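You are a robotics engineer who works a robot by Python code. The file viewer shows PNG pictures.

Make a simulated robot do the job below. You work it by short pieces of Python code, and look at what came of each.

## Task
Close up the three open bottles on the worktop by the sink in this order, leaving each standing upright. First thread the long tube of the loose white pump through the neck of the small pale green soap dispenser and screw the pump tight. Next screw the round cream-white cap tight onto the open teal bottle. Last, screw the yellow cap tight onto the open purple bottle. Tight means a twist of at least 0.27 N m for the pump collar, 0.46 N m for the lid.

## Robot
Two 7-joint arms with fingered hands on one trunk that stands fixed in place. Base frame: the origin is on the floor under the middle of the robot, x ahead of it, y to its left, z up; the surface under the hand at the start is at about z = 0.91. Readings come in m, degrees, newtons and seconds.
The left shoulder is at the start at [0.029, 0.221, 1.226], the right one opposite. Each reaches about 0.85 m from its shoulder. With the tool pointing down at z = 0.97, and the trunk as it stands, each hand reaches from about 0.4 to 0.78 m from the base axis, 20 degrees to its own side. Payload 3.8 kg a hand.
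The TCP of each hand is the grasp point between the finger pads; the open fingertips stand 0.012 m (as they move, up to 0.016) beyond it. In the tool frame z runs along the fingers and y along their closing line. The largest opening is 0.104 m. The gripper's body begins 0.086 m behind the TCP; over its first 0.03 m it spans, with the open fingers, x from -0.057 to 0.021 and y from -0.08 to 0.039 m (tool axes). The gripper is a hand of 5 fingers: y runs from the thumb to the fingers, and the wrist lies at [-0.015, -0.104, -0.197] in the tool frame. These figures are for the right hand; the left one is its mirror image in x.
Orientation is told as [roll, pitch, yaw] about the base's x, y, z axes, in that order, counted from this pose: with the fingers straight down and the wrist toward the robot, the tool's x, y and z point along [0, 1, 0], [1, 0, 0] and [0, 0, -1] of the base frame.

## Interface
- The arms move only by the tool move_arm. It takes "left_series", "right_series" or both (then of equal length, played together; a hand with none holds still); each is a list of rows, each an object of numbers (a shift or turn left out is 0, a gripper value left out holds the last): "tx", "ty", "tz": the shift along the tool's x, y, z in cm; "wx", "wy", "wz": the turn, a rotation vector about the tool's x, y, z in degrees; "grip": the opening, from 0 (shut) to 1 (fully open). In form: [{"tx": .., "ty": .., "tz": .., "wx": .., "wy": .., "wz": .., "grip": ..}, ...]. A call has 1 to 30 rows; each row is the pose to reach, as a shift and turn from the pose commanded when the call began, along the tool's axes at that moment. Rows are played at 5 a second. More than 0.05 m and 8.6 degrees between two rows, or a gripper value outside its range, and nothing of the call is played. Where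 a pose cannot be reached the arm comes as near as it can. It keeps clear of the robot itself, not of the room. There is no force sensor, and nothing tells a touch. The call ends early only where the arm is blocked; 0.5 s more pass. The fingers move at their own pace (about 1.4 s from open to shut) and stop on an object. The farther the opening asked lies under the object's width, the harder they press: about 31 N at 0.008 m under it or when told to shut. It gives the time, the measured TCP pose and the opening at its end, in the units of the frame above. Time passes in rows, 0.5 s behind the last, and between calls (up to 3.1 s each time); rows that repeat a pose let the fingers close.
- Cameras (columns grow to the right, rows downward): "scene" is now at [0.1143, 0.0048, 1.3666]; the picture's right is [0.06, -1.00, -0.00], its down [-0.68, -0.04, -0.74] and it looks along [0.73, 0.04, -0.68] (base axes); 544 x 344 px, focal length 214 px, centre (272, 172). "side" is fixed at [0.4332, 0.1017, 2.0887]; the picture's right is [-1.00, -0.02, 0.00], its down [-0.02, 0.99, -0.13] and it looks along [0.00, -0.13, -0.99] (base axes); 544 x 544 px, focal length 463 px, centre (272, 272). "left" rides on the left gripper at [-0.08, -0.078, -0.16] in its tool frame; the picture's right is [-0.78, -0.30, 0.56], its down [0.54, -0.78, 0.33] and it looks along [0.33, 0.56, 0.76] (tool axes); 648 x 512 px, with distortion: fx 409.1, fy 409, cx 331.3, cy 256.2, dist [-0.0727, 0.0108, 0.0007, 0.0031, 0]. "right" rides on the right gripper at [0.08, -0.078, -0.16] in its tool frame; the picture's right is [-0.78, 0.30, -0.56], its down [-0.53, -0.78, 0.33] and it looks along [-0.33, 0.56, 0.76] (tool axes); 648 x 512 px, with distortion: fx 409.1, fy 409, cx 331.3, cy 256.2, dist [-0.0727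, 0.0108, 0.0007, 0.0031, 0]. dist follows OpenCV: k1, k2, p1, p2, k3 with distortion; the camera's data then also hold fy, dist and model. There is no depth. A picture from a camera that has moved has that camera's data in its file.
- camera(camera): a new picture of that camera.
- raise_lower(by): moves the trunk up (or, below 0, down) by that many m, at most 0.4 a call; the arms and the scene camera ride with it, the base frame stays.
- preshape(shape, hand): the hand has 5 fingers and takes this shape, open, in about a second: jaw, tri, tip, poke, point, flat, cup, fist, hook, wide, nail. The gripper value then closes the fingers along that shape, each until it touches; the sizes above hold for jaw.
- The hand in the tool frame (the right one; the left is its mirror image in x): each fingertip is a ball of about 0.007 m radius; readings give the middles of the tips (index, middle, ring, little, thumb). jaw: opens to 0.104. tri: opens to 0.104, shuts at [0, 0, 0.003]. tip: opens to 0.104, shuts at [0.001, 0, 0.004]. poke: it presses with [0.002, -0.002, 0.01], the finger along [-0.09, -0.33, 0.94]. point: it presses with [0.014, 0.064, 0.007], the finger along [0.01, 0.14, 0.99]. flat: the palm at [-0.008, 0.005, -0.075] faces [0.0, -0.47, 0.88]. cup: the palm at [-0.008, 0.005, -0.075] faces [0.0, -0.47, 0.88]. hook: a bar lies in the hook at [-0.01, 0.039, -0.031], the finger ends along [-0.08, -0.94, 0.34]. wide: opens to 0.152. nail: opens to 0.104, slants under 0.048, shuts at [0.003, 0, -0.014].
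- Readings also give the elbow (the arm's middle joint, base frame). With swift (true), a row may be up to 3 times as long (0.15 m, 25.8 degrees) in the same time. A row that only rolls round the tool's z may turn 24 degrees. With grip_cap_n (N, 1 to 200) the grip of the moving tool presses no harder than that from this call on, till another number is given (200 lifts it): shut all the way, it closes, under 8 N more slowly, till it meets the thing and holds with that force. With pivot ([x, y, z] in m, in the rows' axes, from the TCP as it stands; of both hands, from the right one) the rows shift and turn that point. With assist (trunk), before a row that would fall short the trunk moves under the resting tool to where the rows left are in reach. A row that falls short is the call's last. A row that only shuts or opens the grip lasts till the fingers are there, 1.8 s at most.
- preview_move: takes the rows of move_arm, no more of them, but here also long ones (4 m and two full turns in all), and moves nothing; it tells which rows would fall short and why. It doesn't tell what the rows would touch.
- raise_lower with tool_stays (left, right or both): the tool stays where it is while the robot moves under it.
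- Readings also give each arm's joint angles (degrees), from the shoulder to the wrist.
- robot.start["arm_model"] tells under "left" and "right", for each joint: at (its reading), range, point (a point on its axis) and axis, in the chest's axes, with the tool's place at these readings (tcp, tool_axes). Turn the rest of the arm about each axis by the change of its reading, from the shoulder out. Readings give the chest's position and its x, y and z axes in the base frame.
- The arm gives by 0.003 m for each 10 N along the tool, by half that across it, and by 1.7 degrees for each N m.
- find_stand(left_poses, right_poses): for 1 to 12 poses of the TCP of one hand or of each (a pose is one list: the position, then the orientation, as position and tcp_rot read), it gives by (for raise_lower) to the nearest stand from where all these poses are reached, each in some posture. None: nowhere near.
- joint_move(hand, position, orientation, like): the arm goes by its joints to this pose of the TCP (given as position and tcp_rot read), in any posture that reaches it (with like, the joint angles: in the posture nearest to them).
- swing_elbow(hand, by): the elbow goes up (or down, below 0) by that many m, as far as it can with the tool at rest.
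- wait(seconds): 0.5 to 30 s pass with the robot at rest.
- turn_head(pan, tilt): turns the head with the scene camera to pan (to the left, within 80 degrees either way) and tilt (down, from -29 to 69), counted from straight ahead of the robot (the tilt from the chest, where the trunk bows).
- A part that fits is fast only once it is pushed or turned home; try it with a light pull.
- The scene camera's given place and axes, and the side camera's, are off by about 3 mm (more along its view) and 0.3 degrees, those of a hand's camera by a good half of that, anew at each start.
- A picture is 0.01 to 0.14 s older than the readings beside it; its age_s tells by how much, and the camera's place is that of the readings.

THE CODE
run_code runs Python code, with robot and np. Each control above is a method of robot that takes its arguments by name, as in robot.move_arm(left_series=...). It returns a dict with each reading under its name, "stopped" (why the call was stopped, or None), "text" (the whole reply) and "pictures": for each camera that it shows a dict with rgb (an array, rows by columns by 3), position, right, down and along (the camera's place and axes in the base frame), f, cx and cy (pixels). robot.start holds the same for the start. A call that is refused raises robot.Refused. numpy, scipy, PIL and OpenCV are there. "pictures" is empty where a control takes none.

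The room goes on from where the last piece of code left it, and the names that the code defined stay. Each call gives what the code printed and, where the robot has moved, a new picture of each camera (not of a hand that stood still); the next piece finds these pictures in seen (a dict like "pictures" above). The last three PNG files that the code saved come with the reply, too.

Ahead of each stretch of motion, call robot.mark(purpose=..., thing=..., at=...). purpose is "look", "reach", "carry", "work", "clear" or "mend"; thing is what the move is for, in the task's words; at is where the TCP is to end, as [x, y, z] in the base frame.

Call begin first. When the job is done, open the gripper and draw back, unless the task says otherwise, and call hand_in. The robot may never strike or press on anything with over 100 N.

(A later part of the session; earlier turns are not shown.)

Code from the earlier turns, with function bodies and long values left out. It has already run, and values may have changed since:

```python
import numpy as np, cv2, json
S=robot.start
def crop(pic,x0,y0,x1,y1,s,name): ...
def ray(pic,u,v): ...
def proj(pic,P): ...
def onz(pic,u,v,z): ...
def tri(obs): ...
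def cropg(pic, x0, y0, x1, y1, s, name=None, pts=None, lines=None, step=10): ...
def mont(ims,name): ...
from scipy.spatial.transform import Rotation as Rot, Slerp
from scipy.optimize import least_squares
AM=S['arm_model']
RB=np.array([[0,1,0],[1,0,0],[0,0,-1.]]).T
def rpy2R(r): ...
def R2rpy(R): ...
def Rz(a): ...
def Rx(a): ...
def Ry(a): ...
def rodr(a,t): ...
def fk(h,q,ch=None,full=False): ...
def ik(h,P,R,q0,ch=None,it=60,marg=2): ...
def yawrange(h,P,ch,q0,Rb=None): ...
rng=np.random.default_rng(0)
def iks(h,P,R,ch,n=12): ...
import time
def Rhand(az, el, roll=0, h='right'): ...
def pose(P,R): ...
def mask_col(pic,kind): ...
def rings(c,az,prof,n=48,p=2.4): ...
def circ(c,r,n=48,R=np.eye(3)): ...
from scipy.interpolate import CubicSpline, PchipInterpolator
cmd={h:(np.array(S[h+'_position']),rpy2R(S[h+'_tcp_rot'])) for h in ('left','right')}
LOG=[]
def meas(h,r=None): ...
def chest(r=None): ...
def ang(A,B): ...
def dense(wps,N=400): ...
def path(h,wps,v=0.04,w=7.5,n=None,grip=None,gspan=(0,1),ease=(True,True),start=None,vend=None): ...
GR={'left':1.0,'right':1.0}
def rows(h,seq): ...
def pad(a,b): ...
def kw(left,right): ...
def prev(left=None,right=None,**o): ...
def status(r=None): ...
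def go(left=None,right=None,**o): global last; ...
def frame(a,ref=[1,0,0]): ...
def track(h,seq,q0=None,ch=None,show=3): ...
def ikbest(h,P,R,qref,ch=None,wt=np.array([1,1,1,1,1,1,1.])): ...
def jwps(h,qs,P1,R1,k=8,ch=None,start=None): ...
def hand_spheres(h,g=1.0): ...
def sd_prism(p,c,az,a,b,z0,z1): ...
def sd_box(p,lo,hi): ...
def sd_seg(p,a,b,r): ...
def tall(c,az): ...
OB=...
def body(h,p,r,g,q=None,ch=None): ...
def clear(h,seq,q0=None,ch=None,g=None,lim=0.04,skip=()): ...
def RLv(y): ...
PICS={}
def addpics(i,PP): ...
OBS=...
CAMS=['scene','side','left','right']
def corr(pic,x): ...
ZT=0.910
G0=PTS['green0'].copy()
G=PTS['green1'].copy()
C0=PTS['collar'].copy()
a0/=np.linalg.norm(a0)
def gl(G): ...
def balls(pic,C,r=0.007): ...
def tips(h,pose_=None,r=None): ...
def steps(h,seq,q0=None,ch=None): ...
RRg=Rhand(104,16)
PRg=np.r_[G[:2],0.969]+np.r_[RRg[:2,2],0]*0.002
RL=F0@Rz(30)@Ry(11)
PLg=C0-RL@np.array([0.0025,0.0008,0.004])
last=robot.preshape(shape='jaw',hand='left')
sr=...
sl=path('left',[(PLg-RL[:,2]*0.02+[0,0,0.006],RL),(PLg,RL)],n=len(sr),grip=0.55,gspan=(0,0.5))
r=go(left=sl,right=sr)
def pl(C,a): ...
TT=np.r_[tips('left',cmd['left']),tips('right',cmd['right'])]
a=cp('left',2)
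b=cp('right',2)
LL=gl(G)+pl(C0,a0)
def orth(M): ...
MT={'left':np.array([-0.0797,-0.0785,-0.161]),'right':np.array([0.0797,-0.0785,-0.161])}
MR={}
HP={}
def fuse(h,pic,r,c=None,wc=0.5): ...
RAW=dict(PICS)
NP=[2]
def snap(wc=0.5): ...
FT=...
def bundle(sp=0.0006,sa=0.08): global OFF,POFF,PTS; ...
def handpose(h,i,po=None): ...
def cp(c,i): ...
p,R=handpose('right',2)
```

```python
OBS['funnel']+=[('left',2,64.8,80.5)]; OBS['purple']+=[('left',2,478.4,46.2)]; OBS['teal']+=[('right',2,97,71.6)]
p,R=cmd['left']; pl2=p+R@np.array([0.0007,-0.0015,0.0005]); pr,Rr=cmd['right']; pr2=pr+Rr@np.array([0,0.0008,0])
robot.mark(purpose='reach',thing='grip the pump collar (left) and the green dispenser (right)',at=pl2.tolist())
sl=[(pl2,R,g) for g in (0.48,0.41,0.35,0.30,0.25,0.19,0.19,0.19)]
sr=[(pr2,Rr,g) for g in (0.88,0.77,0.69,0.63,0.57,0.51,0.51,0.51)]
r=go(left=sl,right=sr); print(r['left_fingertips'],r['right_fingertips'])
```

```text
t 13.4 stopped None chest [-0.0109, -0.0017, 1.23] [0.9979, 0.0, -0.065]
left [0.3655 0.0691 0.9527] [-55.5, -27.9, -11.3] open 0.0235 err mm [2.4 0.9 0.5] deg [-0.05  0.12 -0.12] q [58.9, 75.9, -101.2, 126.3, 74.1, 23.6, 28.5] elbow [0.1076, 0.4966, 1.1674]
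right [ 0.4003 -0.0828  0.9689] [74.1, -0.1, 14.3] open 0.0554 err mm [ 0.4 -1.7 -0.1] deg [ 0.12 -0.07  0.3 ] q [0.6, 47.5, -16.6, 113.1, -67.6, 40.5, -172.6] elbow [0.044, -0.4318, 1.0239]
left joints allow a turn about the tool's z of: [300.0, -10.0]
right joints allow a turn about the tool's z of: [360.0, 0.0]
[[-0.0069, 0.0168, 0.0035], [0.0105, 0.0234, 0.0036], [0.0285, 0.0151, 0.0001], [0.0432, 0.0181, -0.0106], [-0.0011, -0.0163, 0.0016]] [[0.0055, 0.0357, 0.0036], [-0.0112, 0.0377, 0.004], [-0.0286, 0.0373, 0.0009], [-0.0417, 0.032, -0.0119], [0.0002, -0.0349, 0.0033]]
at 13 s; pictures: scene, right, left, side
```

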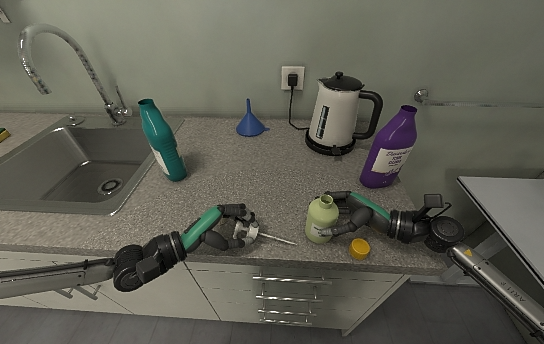

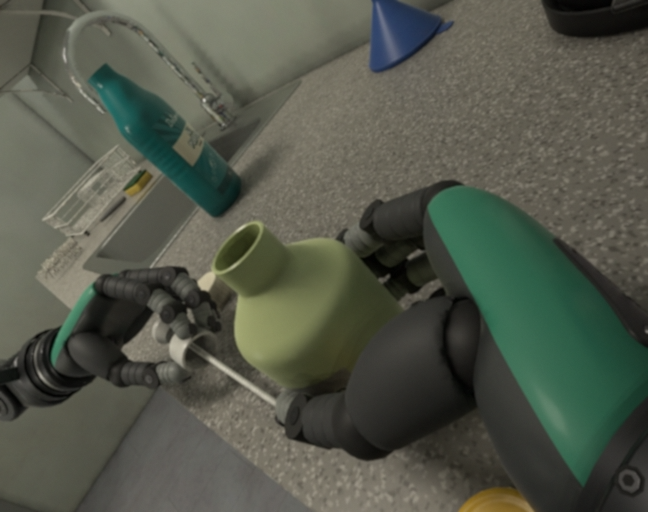

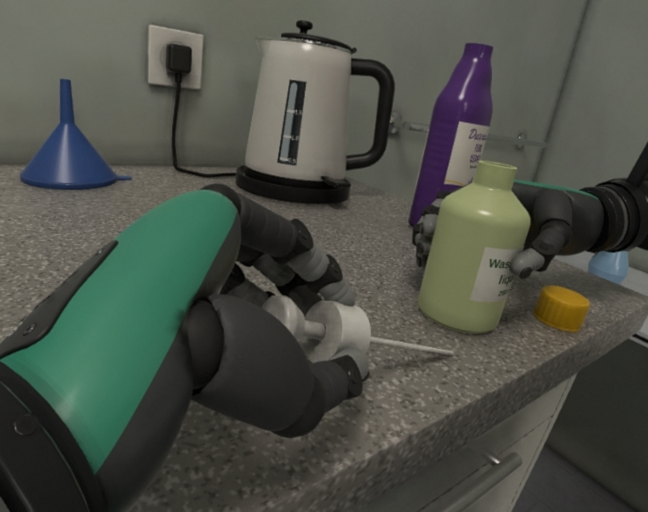

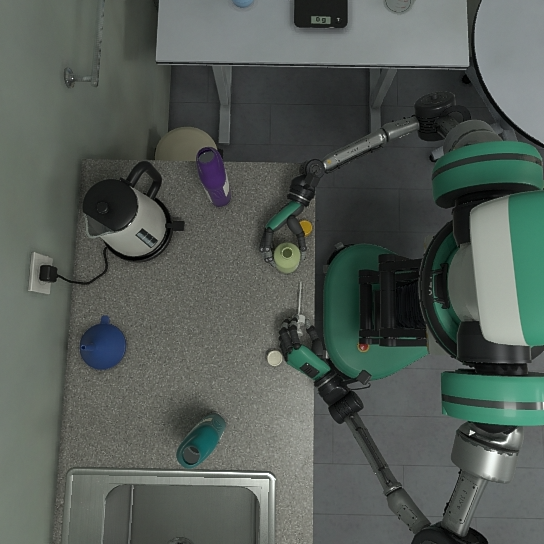

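```python
i=snap()
TT=np.r_[tips('left',cmd['left']),tips('right',cmd['right'])]
a=cp('left',i);b=cp('right',i)
C0=PTS['collar'].copy(); a0=PTS['tip']+[0,0,0.001]-C0; a0/=np.linalg.norm(a0); G=PTS['green1'].copy()
LL=gl(G)+pl(C0,a0)
cropg(a,240,150,590,420,4,'a.png',lines=balls(a,TT)+LL)
mont([cropg(a,255,260,395,400,6),cropg(b,120,270,260,410,6)],'b.png')
cropg(b,120,200,420,450,5,'c.png',lines=balls(b,TT)+LL)
```

```text
snap 3 {'left': array([1. , 0.4, 0.1]), 'right': array([ 0.3, -0.4,  0.2])}
at 13 s; pictures: a.png, b.png, c.png
```

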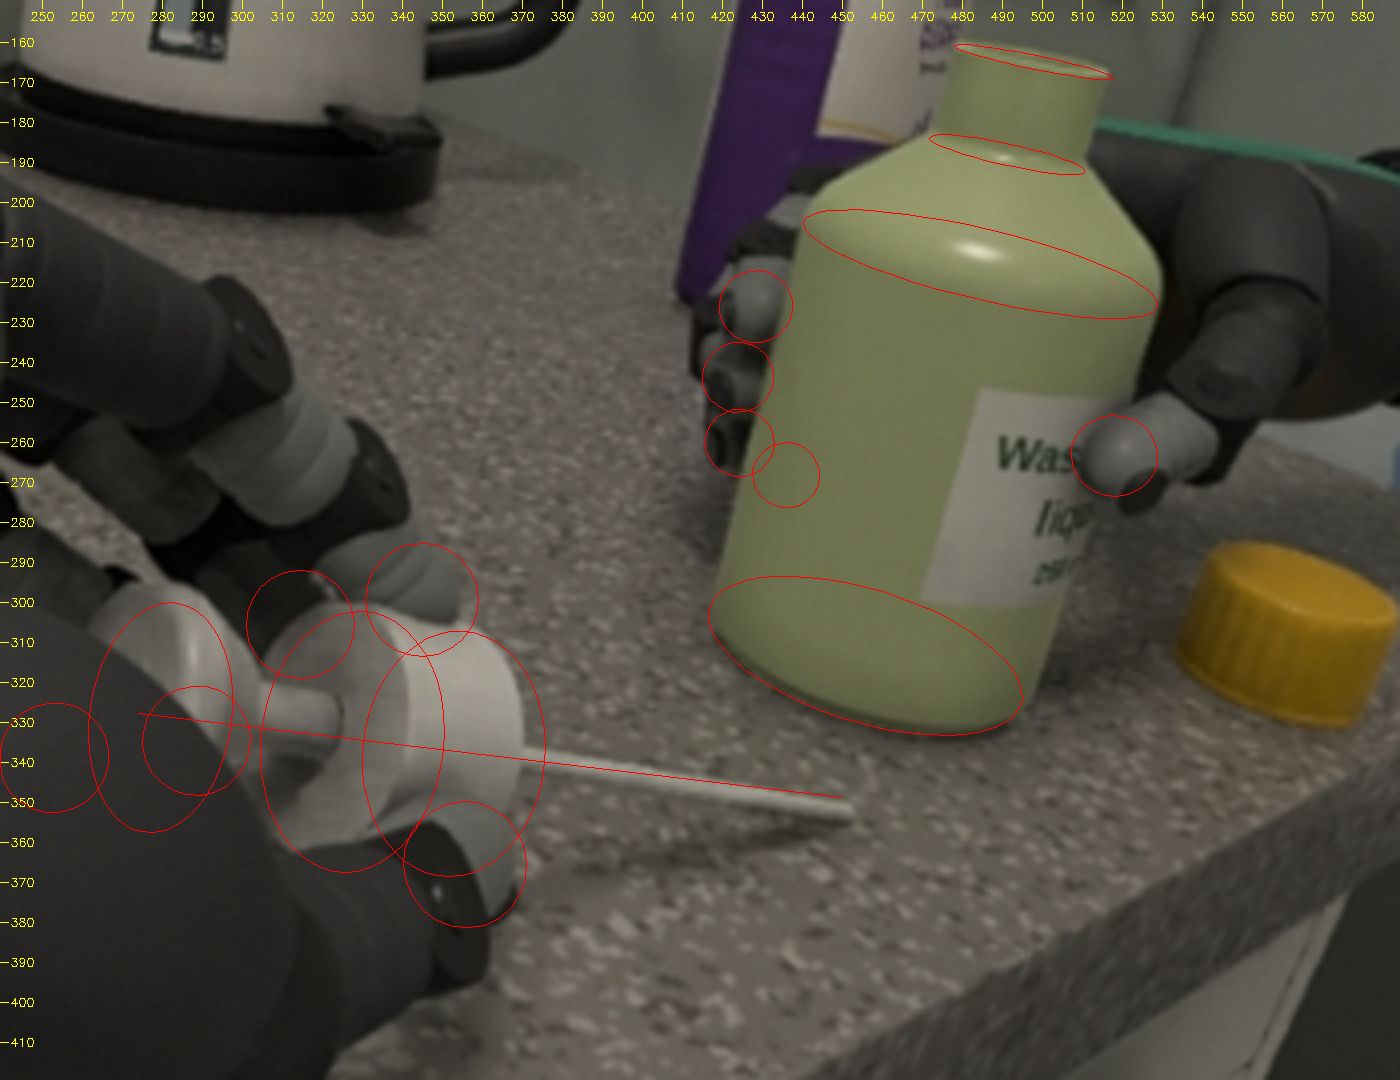

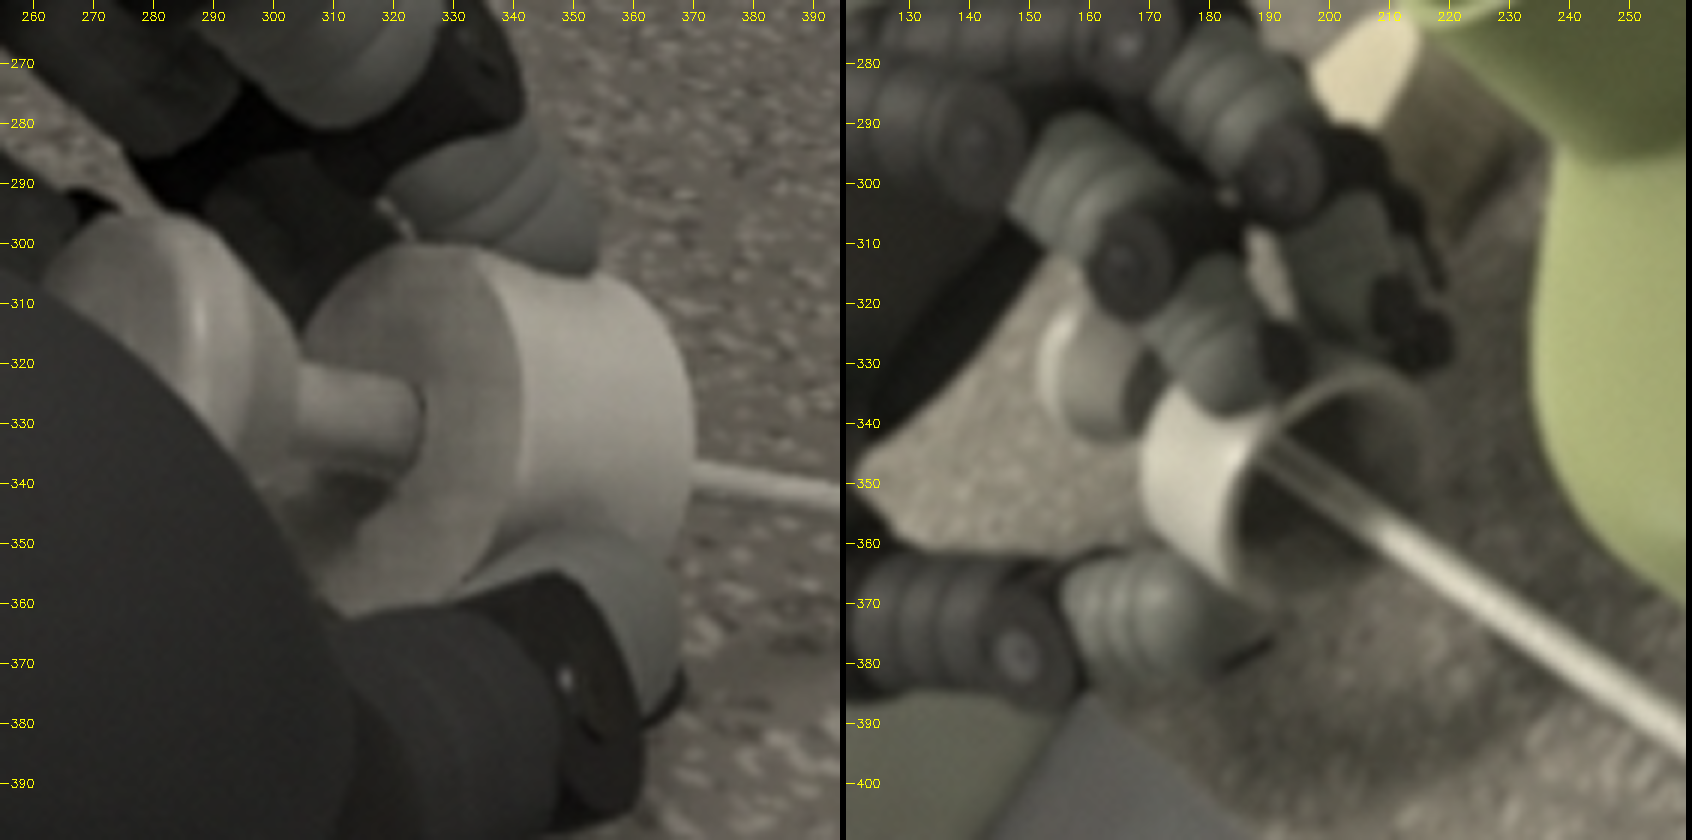

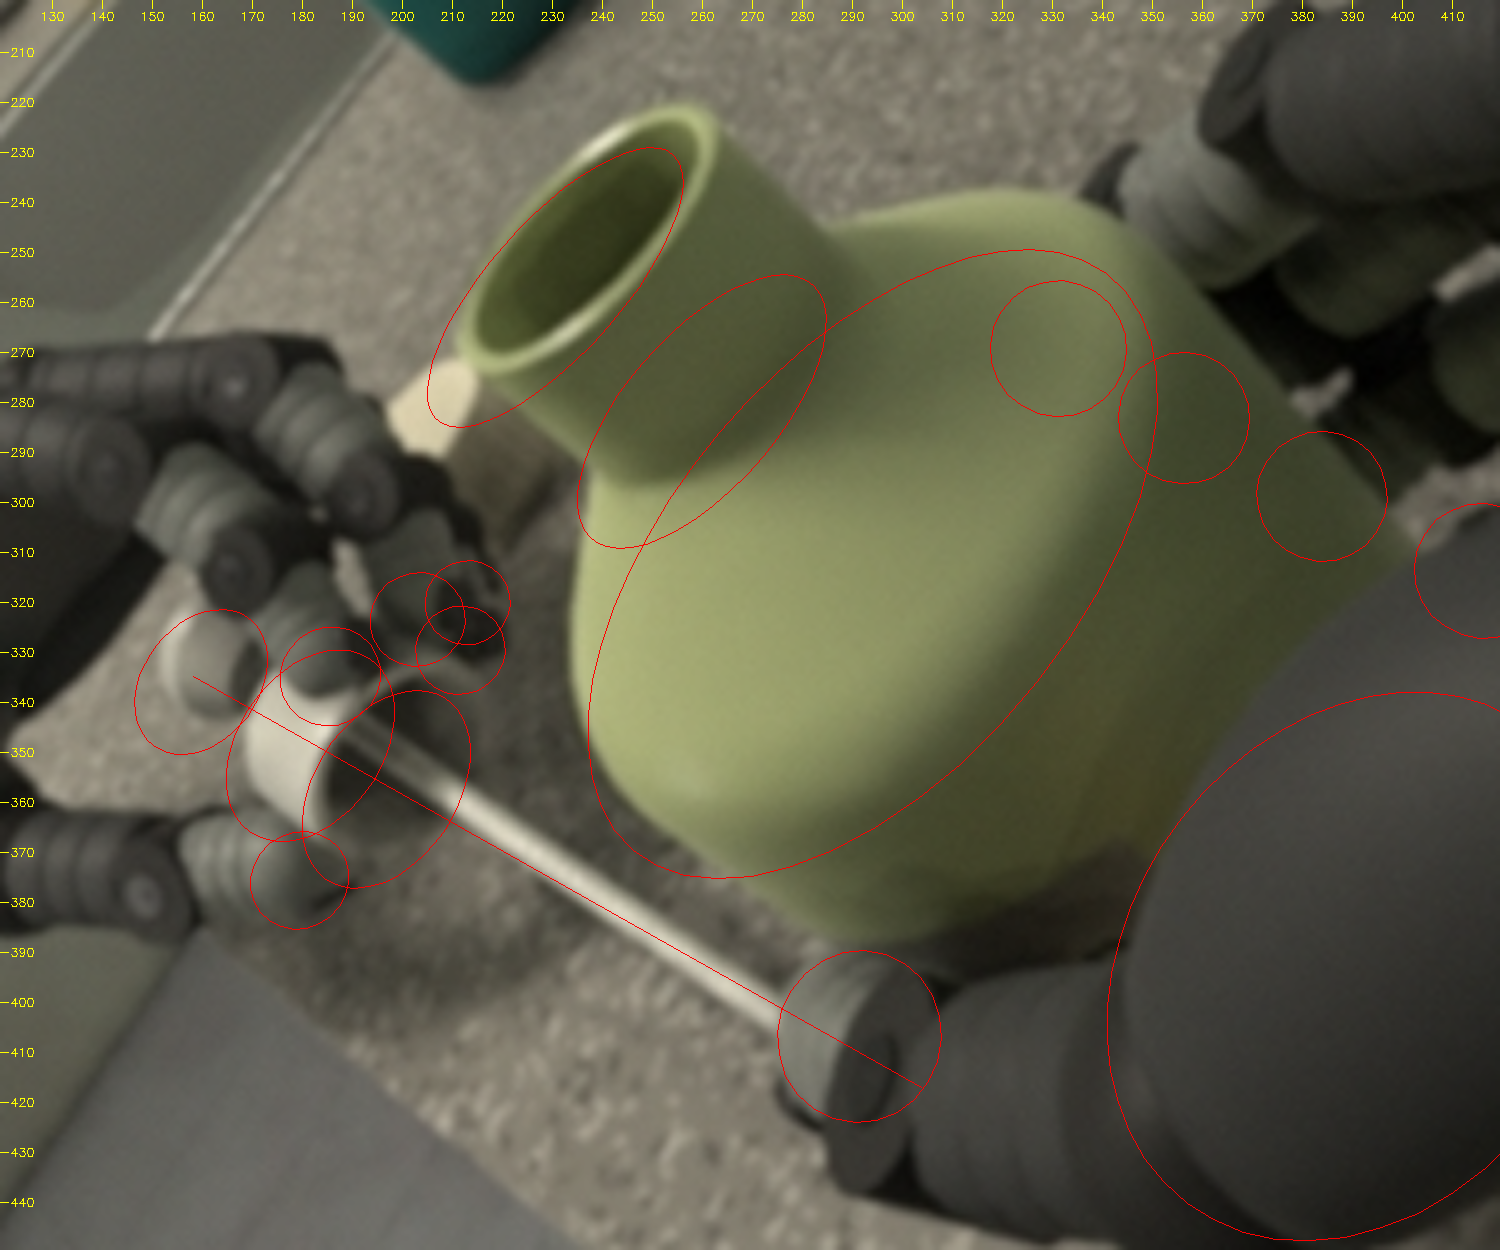

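```python
i=3
pc,e1=tri([(cp('left',i),333.5,331.5),(cp('right',i),191.5,346)]); print(pc,e1)
pm,e2=tri([(cp('left',i),497,165),(cp('right',i),237,247.5)]); print(pm,e2)
cropg(cp('scene',i),225,185,345,255,10,'a.png',lines=gl(pm))
tipw=onz(cp('left',i),452.5,353,0.912); print(tipw)
p,R=handpose('left',i); cin=R.T@(pc-p); ain=R.T@(tipw-pc); print(cin,ain,np.linalg.norm(ain)); ain/=np.linalg.norm(ain)
def upright(y,ain):
    # tool orientation with in-hand axis ain pointing straight down, heading y
    v=np.cross(ain,[0,0,1.]); A=Rot.from_rotvec(v/np.linalg.norm(v)*np.arcsin(np.linalg.norm(v))).as_matrix()
    return Rz(y)@RB@A
def at(C,R,cin): return (np.array(C)-R@cin,R)
GN=np.array([G0[0],G0[1],G[2]])
for y0 in (30,45,60):
    Ph,Rh=at(np.r_[GN[:2],1.029+0.108+0.018],upright(y0,ain),cin)
    q1,e=ikbest('left',Ph,Rh,np.array([105,15,-90,95,75,-90,110.])); print(y0,q1.round(0),e)
    qv,e=ikbest('left',cmd['left'][0]+[0.012,0,0.035],cmd['left'][1],np.array(last['left_joint angles']))
    sl=path('left',jwps('left',[last['left_joint angles'],q1],Ph,Rh,k=10),v=0.03,w=6)
    steps('left',sl); clear('left',sl,skip=('pump',))
    if y0==45:
        for p,r,g in sl: print((p+r@cin).round(3),(p+r@(cin+0.108*ain)).round(3),R2rpy(r).round(0))
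```

```text
[0.3702 0.0674 0.9501] [0.0007, 0.0007]
[ 0.4025 -0.0864  1.0293] [0.0009, 0.0009]
[ 0.3624 -0.0325  0.912 ]
[0.004  0.0044 0.0027] [-0.0241 -0.0074  0.1042] 0.10716391799091073
30 [ 119.   -3.  -96.   81.   81. -112.  102.] 3.460665650406769e-07
left joint steps [1, 4, 7, 7, 10, 9, 8, 8, 7, 7, 7, 6, 6, 6, 5, 5, 5, 5, 5, 4, 4, 2, 0] max err 0.0002 q end [ 116.   -3.  -93.   81.   77. -115.  101.]
left clearances {'top': (-0.006, 4, 'tip'), 'cream': (0.012, 3, 'palm'), 'green': (0.014, 9, 'thumb')} q end [ 118.   -3.  -95.   81.   79. -113.  102.]
45 [ 125.  -10. -105.   70.   95. -112.  110.] 6.917852578851596e-07
left joint steps [1, 4, 6, 7, 8, 9, 7, 7, 7, 7, 6, 6, 6, 6, 5, 5, 5, 5, 4, 4, 4, 4, 3, 4, 1] max err 0.0002 q end [ 122.  -10. -102.   70.   90. -115.  110.]
left clearances {'top': (-0.02, 6, 'tip'), 'cream': (0.002, 3, 'palm'), 'green': (0.019, 9, 'thumb')} q end [ 124.  -10. -104.   70.   93. -113.  110.]
[0.371 0.064 0.948] [ 0.362 -0.037  0.909] [-55. -27. -12.]
[0.378 0.054 0.941] [ 0.364 -0.046  0.901] [-55. -24. -14.]
[0.388 0.038 0.932] [ 0.367 -0.059  0.89 ] [-54. -19. -16.]
[0.399 0.023 0.925] [ 0.371 -0.071  0.88 ] [-53. -14. -18.]
[0.409 0.009 0.919] [ 0.375 -0.082  0.872] [-51.  -8. -20.]
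[ 0.419 -0.004  0.917] [ 0.381 -0.091  0.867] [-49.  -3. -21.]
[ 0.429 -0.015  0.916] [ 0.387 -0.098  0.862] [-47.   2. -21.]
[ 0.439 -0.025  0.918] [ 0.394 -0.104  0.86 ] [-43.   7. -21.]
[ 0.448 -0.033  0.922] [ 0.4   -0.107  0.861] [-40.  12. -19.]
[ 0.456 -0.039  0.929] [ 0.407 -0.11   0.863] [-36.  16. -17.]
[ 0.464 -0.044  0.938] [ 0.415 -0.111  0.868] [-32.  19. -14.]
[ 0.47  -0.048  0.949] [ 0.422 -0.11   0.874] [-27.  22. -10.]
[ 0.476 -0.051  0.961] [ 0.429 -0.109  0.883] [-22.  23.  -5.]
[ 0.48  -0.053  0.975] [ 0.435 -0.106  0.892] [-16.  24.   0.]
[ 0.483 -0.055  0.991] [ 0.441 -0.103  0.904] [-11.  24.   6.]
[ 0.484 -0.056  1.008] [ 0.446 -0.099  0.917] [-6. 23. 11.]
[ 0.484 -0.056  1.025] [ 0.449 -0.095  0.93 ] [-2. 21. 16.]
[ 0.483 -0.057  1.043] [ 0.453 -0.09   0.945] [ 2. 18. 21.]
[ 0.481 -0.057  1.062] [ 0.456 -0.085  0.961] [ 5. 15. 26.]
[ 0.477 -0.057  1.082] [ 0.457 -0.08   0.978] [ 8. 12. 30.]
[ 0.472 -0.058  1.101] [ 0.456 -0.074  0.996] [10.  8. 34.]
[ 0.465 -0.058  1.121] [ 0.455 -0.069  1.014] [12.  4. 38.]
[ 0.457 -0.059  1.139] [ 0.452 -0.064  1.032] [13. -0. 42.]
[ 0.451 -0.059  1.151] [ 0.45  -0.061  1.043] [13. -3. 44.]
[ 0.449 -0.059  1.155] [ 0.449 -0.059  1.047] [13. -4. 45.]
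60 [ 130.  -19. -118.   58.  112. -112.  115.] 1.4817726423716273e-06
left joint steps [1, 3, 6, 6, 6, 8, 7, 7, 7, 6, 6, 6, 6, 6, 5, 5, 5, 5, 5, 5, 4, 4, 4, 4, 8, 5, 1] max err 0.0002 q end [ 127.  -17. -113.   58.  106. -115.  116.]
left clearances {'top': (-0.043, 7, 'tip'), 'cream': (-0.006, 3, 'palm'), 'green': (0.024, 10, 'thumb')} q end [ 129.  -18. -116.   58.  110. -113.  116.]
at 13 s; pictures: a.png
```

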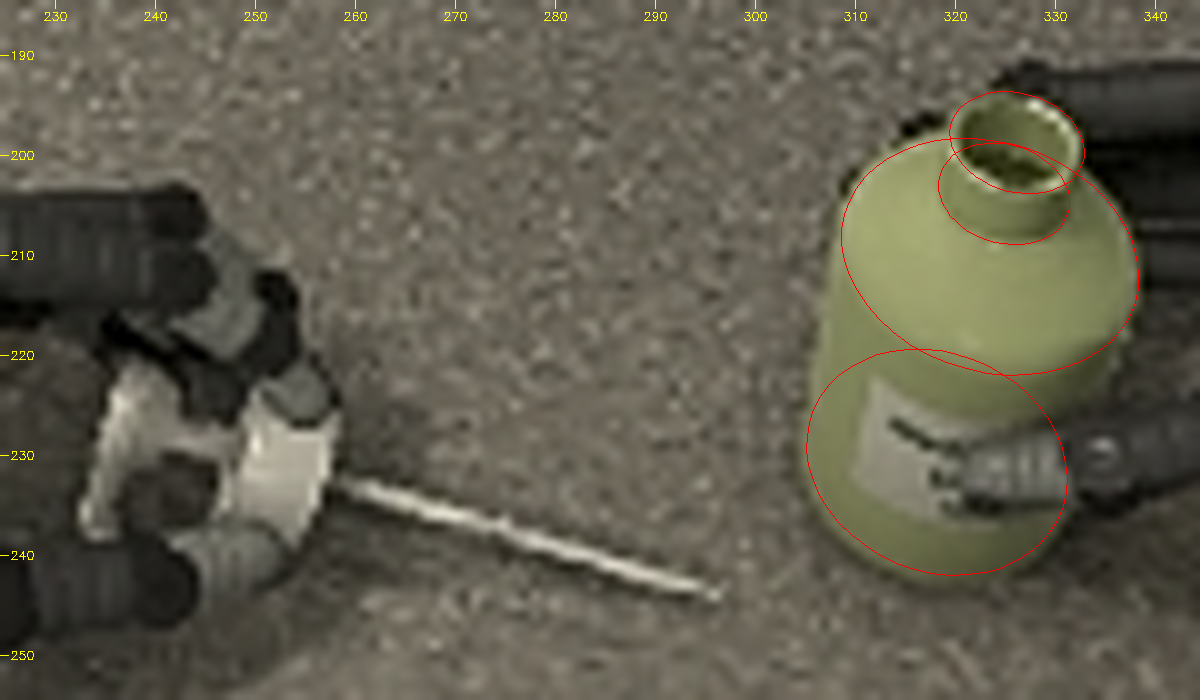

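```python
cin=np.array([0.003,0.003,0.003]); ain=np.array([-0.0235,-0.006,0.105]); ain/=np.linalg.norm(ain)
def stepsq(h,seq,q0=None,ch=None):
    q=np.array(q0 if q0 is not None else last[h+'_joint angles']); ch=ch or chest(); Q=[q]; em=0
    for p,r,g in seq:
        q,e=ik(h,p,r,q,ch,marg=0); Q.append(q); em=max(em,e)
    return np.array(Q),em
Ph,Rh=at(np.r_[GN[:2],1.029+0.108+0.018],upright(10,ain),cin)
p0,R0_=cmd['left']; SL=Slerp([0,1],Rot.from_matrix([R0_,Rh]))
def mk(x):
    w1=(p0+[0.012,-0.004,0.04],SL(0.06).as_matrix())
    w2=(np.array([x[0],x[1],x[2]]),Rot.from_rotvec(np.radians(x[4:7])).as_matrix()@SL(x[3]).as_matrix())
    return path('left',[w1,w2,(Ph,Rh)],v=0.022,w=5)
res=[]
for k in range(150):
    x=np.r_[rng.uniform(0.40,0.50),rng.uniform(-0.01,0.05),rng.uniform(1.07,1.13),rng.uniform(0.35,0.6),rng.uniform(-8,8,3)]
    s=mk(x); Q,em=stepsq('left',s); tp=np.array([p+r@(cin+0.108*ain) for p,r,g in s])
    dg=min((sd_prism(tp[:-3],c,0,0.045,0.045,ZT,1.02)).min() for c in (G,GN))
    res.append((np.abs(np.diff(Q,axis=0)).max()+1e4*max(em-3e-4,0)+1e3*max(0.012-dg,0)+max(Q[:,3].max()-139,0),len(s),dg,x))
res.sort(key=lambda t:t[0])
for r_ in res[:4]: print(round(r_[0],1),r_[1],round(r_[2],3),r_[3].round(3))
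sl=mk(res[0][3]); Q,_=stepsq('left',sl)
for (p,r,g),q in zip(sl,Q[1:]): print((p+r@cin).round(3),(p+r@(cin+0.108*ain)).round(3),q.round(0))
clear('left',sl,skip=('pump',))
pr,Rr=cmd['right']; d=np.r_[GN[:2]-[0.401,-0.082],0]
sr=path('right',[(pr+[0,0,0.006]+d*0.1,Rr),(pr+[0,0,0.006]+d*0.9,Rr),(pr+d,Rr)],n=10)
sr=[(pr,Rr,None)]*3+sr
steps('right',sr); clear('right',sr,skip=('green','pump'))
r=prev(left=sl,right=sr)
```

```text
706.6 25 -0.017 [ 0.485  0.002  1.122  0.363 -5.5    4.207 -4.636]
754.4 24 -0.018 [ 0.484 -0.008  1.129  0.428 -4.353  0.297 -6.778]
867.0 21 -0.023 [ 0.411 -0.005  1.098  0.411 -2.606 -1.587 -4.707]
929.0 21 -0.001 [ 0.411  0.029  1.112  0.367  3.675  5.676 -6.353]
[0.368 0.066 0.954] [ 0.363 -0.034  0.915] [  59.   76. -101.  127.   76.   23.   26.]
[0.372 0.066 0.966] [ 0.367 -0.034  0.925] [ 59.  78. -99. 130.  83.  20.  21.]
[0.378 0.064 0.985] [ 0.374 -0.035  0.941] [ 61.  79. -96. 133.  99.  16.   7.]
[0.387 0.06  1.004] [ 0.384 -0.037  0.956] [ 66.  79. -96. 135. 123.  13. -12.]
[0.399 0.055 1.021] [ 0.396 -0.04   0.97 ] [  78.   78. -103.  136.  146.   13.  -31.]
[0.412 0.05  1.036] [ 0.409 -0.044  0.984] [  90.   76. -110.  136.  164.   14.  -43.]
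[0.426 0.044 1.051] [ 0.423 -0.049  0.997] [ 112.   70. -129.  135.  164.   16.  -35.]
[0.44  0.037 1.065] [ 0.437 -0.055  1.009] [ 126.   62. -139.  133.  164.   17.  -26.]
[0.454 0.03  1.079] [ 0.451 -0.06   1.02 ] [ 134.   55. -144.  131.  164.   17.  -17.]
[0.468 0.022 1.093] [ 0.464 -0.067  1.031] [ 140.   47. -147.  128.  164.   16.   -9.]
[0.481 0.013 1.107] [ 0.477 -0.073  1.042] [ 143.   41. -147.  124.  164.   13.   -3.]
[0.489 0.002 1.119] [ 0.484 -0.081  1.049] [ 145.   34. -147.  119.  164.    9.    4.]
[ 0.489 -0.008  1.126] [ 0.483 -0.085  1.051] [ 148.   28. -147.  115.  164.    3.   10.]
[ 0.488 -0.016  1.132] [ 0.483 -0.088  1.052] [ 151.   21. -147.  111.  164.   -3.   17.]
[ 0.487 -0.023  1.137] [ 0.483 -0.088  1.052] [ 155.   13. -147.  107.  164.  -10.   25.]
[ 0.485 -0.029  1.141] [ 0.482 -0.088  1.051] [ 162.    9. -147.  115.  101.  -14.   95.]
[ 0.483 -0.034  1.145] [ 0.481 -0.087  1.05 ] [ 161.    8. -143.  113.  106.  -22.   91.]
[ 0.48  -0.039  1.147] [ 0.479 -0.084  1.049] [ 161.    6. -140.  110.  109.  -29.   89.]
[ 0.476 -0.043  1.15 ] [ 0.476 -0.081  1.049] [ 161.    3. -138.  108.  112.  -35.   87.]
[ 0.472 -0.047  1.151] [ 0.472 -0.077  1.048] [ 161.   -0. -136.  105.  115.  -41.   86.]
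[ 0.467 -0.051  1.153] [ 0.468 -0.073  1.047] [ 161.   -4. -135.  102.  117.  -47.   85.]
[ 0.461 -0.054  1.154] [ 0.462 -0.068  1.047] [ 161.   -7. -133.   99.  119.  -52.   85.]
[ 0.455 -0.057  1.155] [ 0.456 -0.064  1.047] [ 161.  -10. -132.   96.  121.  -58.   84.]
[ 0.451 -0.059  1.155] [ 0.451 -0.061  1.047] [ 161.  -13. -132.   94.  122.  -61.   83.]
[ 0.449 -0.059  1.155] [ 0.449 -0.059  1.047] [ 161.  -13. -132.   94.  122.  -62.   83.]
left clearances {'top': (0.021, 0, 'tip'), 'cream': (0.02, 0, 'knuck')} q end [ 160.  -12. -131.   94.  121.  -63.   84.]
right joint steps [0, 0, 0, 0, 0, 1, 1, 1, 1, 1, 1, 1, 0] max err 0.0002 q end [  13.   41.  -23.  104.  -74.   42. -168.]
right clearances {'top': (0.011, 0, 'tip'), 'yellow': (0.025, 2, 'palm')} q end [  12.   38.  -21.  104.  -76.   44. -167.]
every row is in reach
left fingertips at the last pose, as now bent (base frame): [[0.466, -0.065, 1.155], [0.469, -0.047, 1.158], [0.458, -0.033, 1.165], [0.458, -0.02, 1.18], [0.433, -0.065, 1.155]]
right fingertips at the last pose, as now bent (base frame): [[0.481, -0.044, 0.974], [0.483, -0.049, 0.957], [0.486, -0.056, 0.942], [0.484, -0.073, 0.932], [0.413, -0.064, 0.968]]
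at 13 s; pictures: scene, side
```

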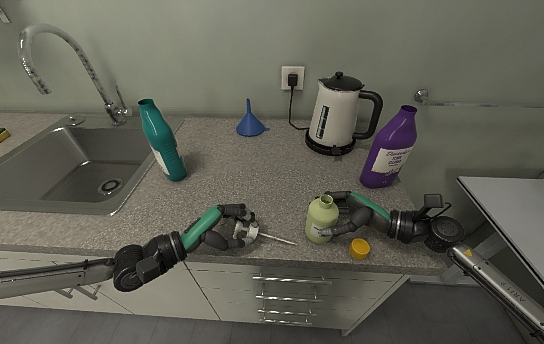

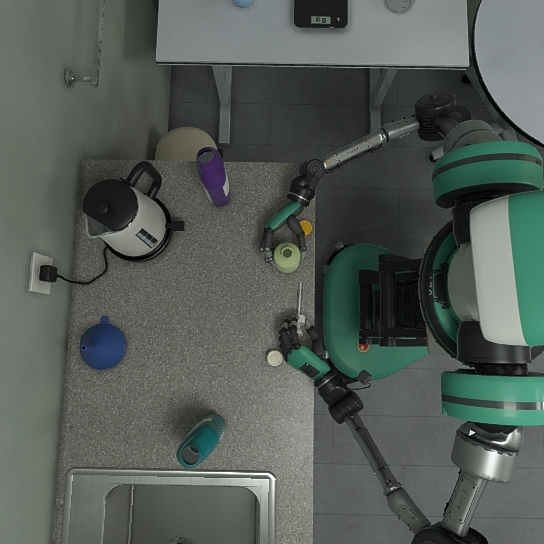

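```python
def jac(h,q,ch):
    p,r,pts,axs=fk(h,q,ch,True); return np.r_[np.cross(axs,p-pts).T,0.3*axs.T]
def optpath(h,q0,P1,R1,qend,extra=None,ch=None,K=4,N=22,skip=(),marg=0.03,g=None,start=None,init=None,wnull=3,wlen=1.0,g1=None):
    ch=ch or chest(); rg=np.array(AM[h]['range']); q0=np.array(q0,float); g=GR[h] if g is None else g; g1=g if g1 is None else g1
    ts=np.linspace(0,1,K+2); tt=np.linspace(0,1,N+1)
    B=CubicSpline(ts,np.eye(K+2),bc_type='natural')(tt)
    X0=np.array([q0+(qend-q0)*t for t in ts[1:]]) if init is None else init
    d0={}
    def dist(q,gg):
        p,r,pts,axs=fk(h,q,ch,True); w,rad,nm=body(h,p,r,gg,q,ch); return p,r,pts,axs,np.array([(f(w)-rad).min() for k,f in OB.items() if k not in skip])
    da=dist(q0,g)[4]; db=dist(qend,g1)[4]
    def f(x):
        Q=B@np.r_[[q0],x.reshape(-1,7)]; dQ=np.diff(Q,axis=0); r=[]; Ps=[];Rs=[]
        for i,q in enumerate(Q):
            p,rr,pts,axs,d=dist(q,g+(g1-g)*tt[i]); Ps.append(p);Rs.append(rr)
            m=np.minimum(marg,np.minimum(da+0.008*i,db+0.008*(N-i)))
            r+=list(1000*np.maximum(m-d,0))
            if i<N:
                J=np.r_[np.cross(axs,p-pts).T,0.3*axs.T]; n=np.linalg.svd(J)[2][-1]; r.append(wnull*abs(n@dQ[i]))
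            r+=list(np.maximum(rg[:,0]+6-q,0)*(i>0)+np.maximum(q-rg[:,1]+6,0)*(i>0))
            if extra: r+=list(extra(tt[i],p,rr,q))
        r+=list(0.5*dQ.ravel())+list(2*np.diff(dQ,axis=0).ravel())+list(wlen*200*np.diff(Ps,axis=0).ravel())
        r+=list(3000*(Ps[-1]-P1))+list(600*Rot.from_matrix(R1@Rs[-1].T).as_rotvec())
        return np.array(r)
    s=least_squares(f,X0.ravel(),max_nfev=25)
    Qk=np.r_[[q0],s.x.reshape(-1,7)]; Q=CubicSpline(ts,Qk,bc_type='natural')(np.linspace(0,1,25))
    P0_,R0_=start or cmd[h]; pa,ra=fk(h,Q[0],ch); pb,rb=fk(h,Q[-1],ch)
    ea,eb=P0_-pa,P1-pb; wa,wb=Rot.from_matrix(R0_@ra.T).as_rotvec(),Rot.from_matrix(R1@rb.T).as_rotvec(); o=[]
    for t,q in zip(np.linspace(0,1,25)[1:],Q[1:]):
        p,r=fk(h,q,ch); o.append((p+ea*(1-t)+eb*t,Rot.from_rotvec(wa*(1-t)+wb*t).as_matrix()@r))
    return o,Q
def robust(h,seq,n=8,q0=None,ch=None):
    out=[]
    for k in range(n):
        dp=rng.normal(0,0.002,3); dr=Rot.from_rotvec(rng.normal(0,0.008,3)).as_matrix()
        Q,em=stepsq(h,[(p+dp,dr@r,g) for p,r,g in seq],q0,ch); out.append((int(np.abs(np.diff(Q,axis=0)).max()),int(Q[-1,4])))
    print('perturbed (max step, j5 end)',out)
def ex(t,p,r,q):
    tp=(p+r@(cin+0.108*ain))[None]
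    return [1000*max(0.911+min(t*0.35,0.04)-tp[0,2],0)]+[1000*max(0.014-sd_prism(tp,c,0,0.045,0.045,ZT,1.028)[0],0)*(t>0.12) for c in (G,GN)]
qe,_=ikbest('left',Ph,Rh,np.array([125,15,-105,95,85,-85,95.]))
t0=time.time()
wl,Qo=optpath('left',last['left_joint angles'],Ph,Rh,qe,ex,skip=('pump',))
print(time.time()-t0)
sl=path('left',wl,v=0.022,w=5); Q,em=stepsq('left',sl)
for (p,r,g),q in zip(sl,Q[1:]): print((p+r@cin).round(3),(p+r@(cin+0.108*ain)).round(3),R2rpy(r).round(0),q.round(0))
robust('left',sl); clear('left',sl,skip=('pump',))
```

```text
43.39160084724426
[0.367 0.063 0.953] [ 0.36  -0.037  0.914] [-55. -28. -12.] [  59.   76. -101.  127.   74.   23.   28.]
[0.366 0.054 0.961] [ 0.356 -0.047  0.922] [-55. -28. -13.] [  60.   75. -101.  127.   74.   21.   29.]
[0.365 0.038 0.974] [ 0.35  -0.061  0.935] [-55. -27. -16.] [  62.   74. -100.  129.   74.   17.   31.]
[0.363 0.023 0.989] [ 0.343 -0.075  0.948] [-54. -27. -19.] [ 65.  73. -99. 130.  74.  13.  32.]
[0.362 0.008 1.003] [ 0.338 -0.088  0.96 ] [-53. -27. -23.] [ 67.  71. -97. 131.  74.   9.  33.]
[ 0.364 -0.007  1.019] [ 0.336 -0.1    0.972] [-50. -27. -26.] [ 70.  69. -95. 131.  76.   4.  34.]
[ 0.371 -0.019  1.034] [ 0.34  -0.11   0.983] [-47. -26. -30.] [ 71.  66. -91. 130.  77.  -2.  33.]
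[ 0.379 -0.031  1.05 ] [ 0.347 -0.118  0.994] [-44. -26. -33.] [ 71.  63. -86. 130.  76.  -9.  36.]
[ 0.389 -0.043  1.065] [ 0.356 -0.125  1.003] [-40. -25. -36.] [ 74.  59. -84. 128.  76. -15.  38.]
[ 0.399 -0.054  1.079] [ 0.366 -0.132  1.012] [-37. -23. -38.] [ 78.  55. -82. 126.  75. -22.  41.]
[ 0.409 -0.066  1.092] [ 0.376 -0.138  1.018] [-33. -20. -39.] [ 82.  51. -81. 124.  75. -30.  44.]
[ 0.418 -0.075  1.102] [ 0.386 -0.142  1.023] [-29. -16. -39.] [ 86.  46. -81. 121.  74. -37.  48.]
[ 0.425 -0.081  1.11 ] [ 0.395 -0.143  1.027] [-26. -13. -37.] [ 89.  42. -80. 119.  73. -43.  51.]
[ 0.432 -0.085  1.118] [ 0.404 -0.142  1.03 ] [-23. -11. -35.] [ 92.  39. -81. 117.  73. -49.  55.]
[ 0.438 -0.086  1.125] [ 0.412 -0.139  1.034] [-20.  -8. -33.] [ 95.  36. -81. 115.  72. -55.  58.]
[ 0.443 -0.087  1.131] [ 0.419 -0.135  1.037] [-17.  -6. -30.] [ 98.  33. -81. 113.  72. -60.  61.]
[ 0.446 -0.086  1.136] [ 0.425 -0.13   1.04 ] [-14.  -4. -27.] [101.  30. -82. 111.  72. -65.  64.]
[ 0.449 -0.085  1.14 ] [ 0.43  -0.125  1.042] [-11.  -2. -24.] [103.  27. -83. 109.  72. -70.  67.]
[ 0.451 -0.083  1.143] [ 0.434 -0.118  1.043] [ -9.  -1. -20.] [105.  25. -84. 107.  72. -74.  69.]
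[ 0.453 -0.081  1.145] [ 0.437 -0.112  1.043] [ -6.   0. -16.] [107.  22. -84. 105.  72. -79.  72.]
[ 0.454 -0.079  1.146] [ 0.44  -0.105  1.043] [ -3.   1. -13.] [109.  19. -85. 104.  72. -83.  75.]
[ 0.454 -0.076  1.147] [ 0.442 -0.098  1.042] [-0.  1. -9.] [111.  17. -87. 102.  73. -87.  77.]
[ 0.454 -0.073  1.148] [ 0.444 -0.09   1.042] [ 3.  1. -5.] [112.  14. -88. 100.  73. -90.  80.]
[ 0.453 -0.069  1.149] [ 0.446 -0.082  1.042] [ 6.  0. -1.] [113.  12. -89.  98.  73. -94.  82.]
[ 0.452 -0.066  1.15 ] [ 0.447 -0.074  1.043] [ 8. -0.  3.] [115.   9. -90.  97.  73. -98.  85.]
[ 0.451 -0.062  1.153] [ 0.449 -0.066  1.045] [11. -2.  7.] [ 116.    7.  -91.   95.   73. -101.   87.]
[ 0.45  -0.06   1.154] [ 0.449 -0.061  1.046] [12. -3.  9.] [ 117.    6.  -92.   94.   74. -103.   89.]
[ 0.449 -0.059  1.155] [ 0.449 -0.059  1.047] [13. -3. 10.] [ 117.    5.  -92.   94.   74. -104.   89.]
perturbed (max step, j5 end) [(7, 88), (13, 66), (7, 72), (10, 68), (10, 69), (23, 139), (7, 79), (9, 68)]
left clearances {'top': (0.019, 0, 'tip'), 'cream': (0.019, 0, 'knuck'), 'green': (0.03, 7, 'tip')} q end [ 117.    5.  -92.   94.   74. -104.   89.]
at 13 s; pictures: none, as the robot has not moved
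```

```python
def ex(t,p,r,q):
    tp=(p+r@(cin+0.108*ain))[None]
    return [1000*max(0.911+min(t*0.35,0.05)-tp[0,2],0),1000*max(-0.062-tp[0,1],0)]+[1000*max(0.016-sd_prism(tp,c,0,0.05,0.05,ZT,1.028)[0],0)*(t>0.12) for c in (G,GN)]
wl,Qo=optpath('left',last['left_joint angles'],Ph,Rh,qe,ex,skip=('pump',),init=Qo[[5,10,14,19,24]],wlen=0.7)
sl=path('left',wl,v=0.024,w=5.5); Q,em=stepsq('left',sl)
for (p,r,g),q in zip(sl,Q[1:]): print((p+r@cin).round(3),(p+r@(cin+0.108*ain)).round(3),R2rpy(r).round(0),q.round(0))
robust('left',sl,12); clear('left',sl,skip=('pump',))
```

```text
[0.368 0.064 0.954] [ 0.361 -0.037  0.915] [-55. -27. -12.] [  59.   76. -101.  127.   75.   22.   28.]
[0.369 0.057 0.966] [ 0.357 -0.043  0.926] [-55. -25. -13.] [  62.   76. -100.  129.   77.   17.   30.]
[0.367 0.046 0.985] [ 0.348 -0.052  0.944] [-54. -20. -16.] [ 65.  77. -97. 131.  81.   8.  32.]
[0.362 0.036 1.004] [ 0.336 -0.059  0.96 ] [-53. -16. -19.] [ 65.  77. -90. 134.  81.  -2.  37.]
[0.359 0.029 1.022] [ 0.326 -0.062  0.974] [-51. -11. -22.] [ 68.  76. -87. 135.  84. -11.  41.]
[0.361 0.024 1.038] [ 0.323 -0.062  0.985] [-48.  -7. -24.] [ 73.  73. -84. 135.  86. -21.  44.]
[0.368 0.02  1.055] [ 0.326 -0.061  0.997] [-45.  -3. -25.] [ 77.  70. -82. 133.  88. -31.  48.]
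[0.376 0.015 1.074] [ 0.332 -0.06   1.01 ] [-41.   1. -26.] [ 82.  65. -80. 130.  90. -41.  52.]
[0.38  0.008 1.092] [ 0.334 -0.061  1.023] [-37.   4. -26.] [ 87.  60. -79. 128.  90. -49.  56.]
[0.384 0.001 1.108] [ 0.338 -0.062  1.033] [-32.   7. -25.] [ 92.  54. -78. 125.  91. -57.  60.]
[ 0.389 -0.006  1.12 ] [ 0.343 -0.062  1.04 ] [-28.   9. -23.] [ 96.  49. -78. 122.  90. -64.  63.]
[ 0.396 -0.011  1.129] [ 0.353 -0.062  1.044] [-23.  11. -20.] [100.  44. -79. 119.  89. -70.  67.]
[ 0.404 -0.017  1.136] [ 0.364 -0.062  1.046] [-18.  12. -17.] [103.  39. -80. 116.  88. -75.  70.]
[ 0.412 -0.022  1.141] [ 0.376 -0.062  1.047] [-13.  12. -13.] [106.  35. -82. 113.  86. -80.  73.]
[ 0.42  -0.028  1.145] [ 0.388 -0.062  1.047] [ -8.  11. -10.] [109.  30. -83. 110.  85. -84.  75.]
[ 0.427 -0.034  1.147] [ 0.4   -0.062  1.046] [-4. 10. -6.] [111.  25. -85. 107.  83. -87.  78.]
[ 0.433 -0.039  1.148] [ 0.411 -0.062  1.045] [ 0.  8. -2.] [113.  21. -87. 104.  82. -91.  81.]
[ 0.438 -0.045  1.149] [ 0.421 -0.061  1.044] [4. 6. 1.] [115.  17. -89. 101.  80. -94.  83.]
[ 0.443 -0.05   1.151] [ 0.432 -0.061  1.044] [8. 3. 5.] [117.  12. -91.  98.  79. -97.  86.]
[ 0.447 -0.055  1.153] [ 0.441 -0.06   1.045] [10. -0.  7.] [ 118.    8.  -93.   96.   77. -100.   88.]
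[ 0.449 -0.058  1.154] [ 0.447 -0.06   1.046] [12. -2.  9.] [ 119.    6.  -94.   94.   76. -101.   89.]
[ 0.449 -0.059  1.155] [ 0.449 -0.059  1.047] [13. -3. 10.] [ 119.    5.  -94.   94.   76. -102.   90.]
perturbed (max step, j5 end) [(12, 87), (38, 139), (13, 88), (9, 79), (30, 138), (14, 75), (10, 74), (22, 99), (26, 139), (10, 76), (17, 98), (11, 74)]
left clearances {'top': (0.02, 0, 'tip'), 'cream': (0.019, 0, 'knuck')} q end [ 119.    5.  -94.   94.   76. -102.   90.]
at 13 s; pictures: none, as the robot has not moved
```

```python
ex0=ex
def ex(t,p,r,q): return ex0(t,p,r,q)+[1.0*(q[4]-58)*np.exp(-(q[5]/14)**2)]
wl,Qo2=optpath('left',last['left_joint angles'],Ph,Rh,qe,ex,skip=('pump',),init=Qo[[5,10,14,19,24]],wlen=0.7)
sl=path('left',wl,v=0.022,w=5.5); Q,em=stepsq('left',sl)
for (p,r,g),q in zip(sl,Q[1:]): print((p+r@cin).round(3),(p+r@(cin+0.108*ain)).round(3),R2rpy(r).round(0),q.round(0))
robust('left',sl,12); clear('left',sl,skip=('pump',))
```

```text
[0.367 0.064 0.954] [ 0.36  -0.036  0.915] [-55. -28. -12.] [  59.   76. -101.  127.   74.   23.   28.]
[0.364 0.058 0.965] [ 0.355 -0.041  0.924] [-53. -30. -15.] [  61.   77. -101.  128.   72.   21.   29.]
[0.36  0.049 0.983] [ 0.348 -0.048  0.938] [-50. -32. -20.] [  64.   77. -100.  130.   68.   18.   31.]
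[0.356 0.039 1.002] [ 0.34  -0.055  0.952] [-46. -33. -25.] [ 67.  78. -99. 133.  64.  13.  33.]
[0.354 0.03  1.019] [ 0.336 -0.059  0.962] [-40. -34. -31.] [ 72.  78. -99. 136.  62.   7.  35.]
[0.354 0.022 1.033] [ 0.336 -0.062  0.967] [-34. -32. -36.] [ 73.  77. -94. 138.  64.  -2.  34.]
[0.357 0.015 1.042] [ 0.336 -0.062  0.969] [-30. -28. -38.] [ 72.  74. -87. 139.  64. -12.  37.]
[0.359 0.009 1.049] [ 0.336 -0.061  0.971] [-27. -23. -40.] [ 75.  71. -85. 139.  65. -21.  40.]
[0.36  0.004 1.059] [ 0.334 -0.06   0.976] [-25. -18. -40.] [ 79.  67. -83. 138.  68. -31.  43.]
[ 0.361 -0.002  1.075] [ 0.333 -0.059  0.988] [-23. -13. -39.] [ 84.  63. -81. 137.  72. -41.  47.]
[ 0.362 -0.008  1.095] [ 0.332 -0.06   1.005] [-21.  -9. -38.] [ 89.  58. -79. 136.  75. -50.  51.]
[ 0.364 -0.015  1.115] [ 0.334 -0.061  1.022] [-18.  -5. -36.] [ 94.  52. -77. 133.  78. -58.  56.]
[ 0.369 -0.02   1.129] [ 0.338 -0.062  1.034] [-16.  -2. -32.] [ 98.  47. -77. 130.  79. -66.  60.]
[ 0.375 -0.025  1.138] [ 0.346 -0.062  1.041] [-13.   1. -29.] [101.  42. -77. 126.  80. -72.  64.]
[ 0.384 -0.029  1.144] [ 0.356 -0.062  1.045] [-10.   3. -25.] [104.  37. -78. 122.  80. -77.  67.]
[ 0.393 -0.033  1.147] [ 0.367 -0.062  1.046] [ -7.   5. -20.] [106.  33. -80. 119.  80. -82.  70.]
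[ 0.402 -0.037  1.149] [ 0.378 -0.062  1.047] [ -4.   6. -16.] [108.  28. -81. 115.  80. -86.  74.]
[ 0.411 -0.041  1.15 ] [ 0.39  -0.062  1.046] [ -0.   6. -11.] [110.  24. -83. 111.  79. -90.  76.]
[ 0.42  -0.045  1.15 ] [ 0.403 -0.062  1.045] [ 3.  5. -6.] [112.  20. -85. 107.  78. -93.  79.]
[ 0.429 -0.049  1.15 ] [ 0.416 -0.062  1.044] [ 6.  4. -2.] [113.  16. -87. 103.  77. -96.  82.]
[ 0.437 -0.053  1.151] [ 0.428 -0.061  1.044] [9. 2. 3.] [115.  12. -89. 100.  76. -99.  85.]
[ 0.444 -0.057  1.153] [ 0.44  -0.06   1.045] [11. -1.  7.] [ 116.    8.  -91.   97.   75. -102.   87.]
[ 0.448 -0.059  1.154] [ 0.447 -0.06   1.046] [12. -3.  9.] [ 117.    6.  -92.   94.   74. -103.   89.]
[ 0.449 -0.059  1.155] [ 0.449 -0.059  1.047] [13. -3. 10.] [ 117.    5.  -92.   94.   74. -104.   89.]
perturbed (max step, j5 end) [(10, 71), (9, 88), (9, 80), (11, 68), (9, 80), (10, 75), (9, 76), (18, 64), (10, 69), (9, 77), (8, 81), (10, 74)]
left clearances {'top': (0.021, 0, 'tip'), 'cream': (0.02, 0, 'knuck')} q end [ 117.    5.  -92.   94.   74. -104.   89.]
at 13 s; pictures: none, as the robot has not moved
```

```python
pr,Rr=cmd['right']; d=np.r_[GN[:2]-[0.4005,-0.083],0]
sr=path('right',[(pr+[0,0,0.006]+d*0.1,Rr),(pr+[0,0,0.006]+d*0.9,Rr),(pr+d,Rr)],n=12)
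r=prev(left=sl,right=sr)
assert 'every row is in reach' in r['text']
robot.mark(purpose='carry',thing='white pump to the neck of the green soap dispenser; dispenser back to its place',at=Ph.tolist())
r=go(left=sl,right=sr); print(r['left_fingertips'],r['right_fingertips'])
i=snap()
```

```text
every row is in reach
left fingertips at the last pose, as now bent (base frame): [[0.466, -0.065, 1.155], [0.469, -0.047, 1.158], [0.458, -0.033, 1.165], [0.458, -0.02, 1.18], [0.433, -0.065, 1.155]]
right fingertips at the last pose, as now bent (base frame): [[0.482, -0.043, 0.974], [0.484, -0.048, 0.957], [0.487, -0.055, 0.942], [0.485, -0.072, 0.932], [0.413, -0.063, 0.968]]
t 18.7 stopped None chest [-0.0109, 0.0001, 1.2333] [0.998, 0.0, -0.0627]
left [ 0.4479 -0.0616  1.1581] [12.3, -3.1, 9.6] open 0.0222 err mm [0.9 1.9 1. ] deg [-0.33  0.04 -0.06] q [117.7, 5.3, -93.1, 93.7, 74.6, -102.7, 89.5] elbow [0.2991, 0.2174, 1.3506]
right [ 0.4492 -0.0575  0.968 ] [74.1, -0.3, 13.9] open 0.0554 err mm [ 0.4  0.1 -1. ] deg [ 0.17 -0.27 -0.1 ] q [13.0, 41.0, -24.2, 103.7, -72.2, 41.6, -169.6] elbow [0.0919, -0.4043, 1.0084]
left joints allow a turn about the tool's z of: [160.0, -60.0]
right joints allow a turn about the tool's z of: [190.0, 0.0]
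[[-0.0057, 0.015, 0.0044], [0.0112, 0.0218, 0.0038], [0.0282, 0.0134, 0.0009], [0.0427, 0.0147, -0.0118], [-0.0003, -0.0195, 0.0028]] [[0.0062, 0.035, 0.0039], [-0.0107, 0.0357, 0.0038], [-0.0271, 0.0371, -0.0004], [-0.0417, 0.032, -0.0119], [0.0002, -0.0363, 0.003]]
snap 4 {'left': array([ 0.5,  1. , -0. ]), 'right': array([-0. ,  0.5, -0.4])}
at 19 s; pictures: scene, right, left, side
```

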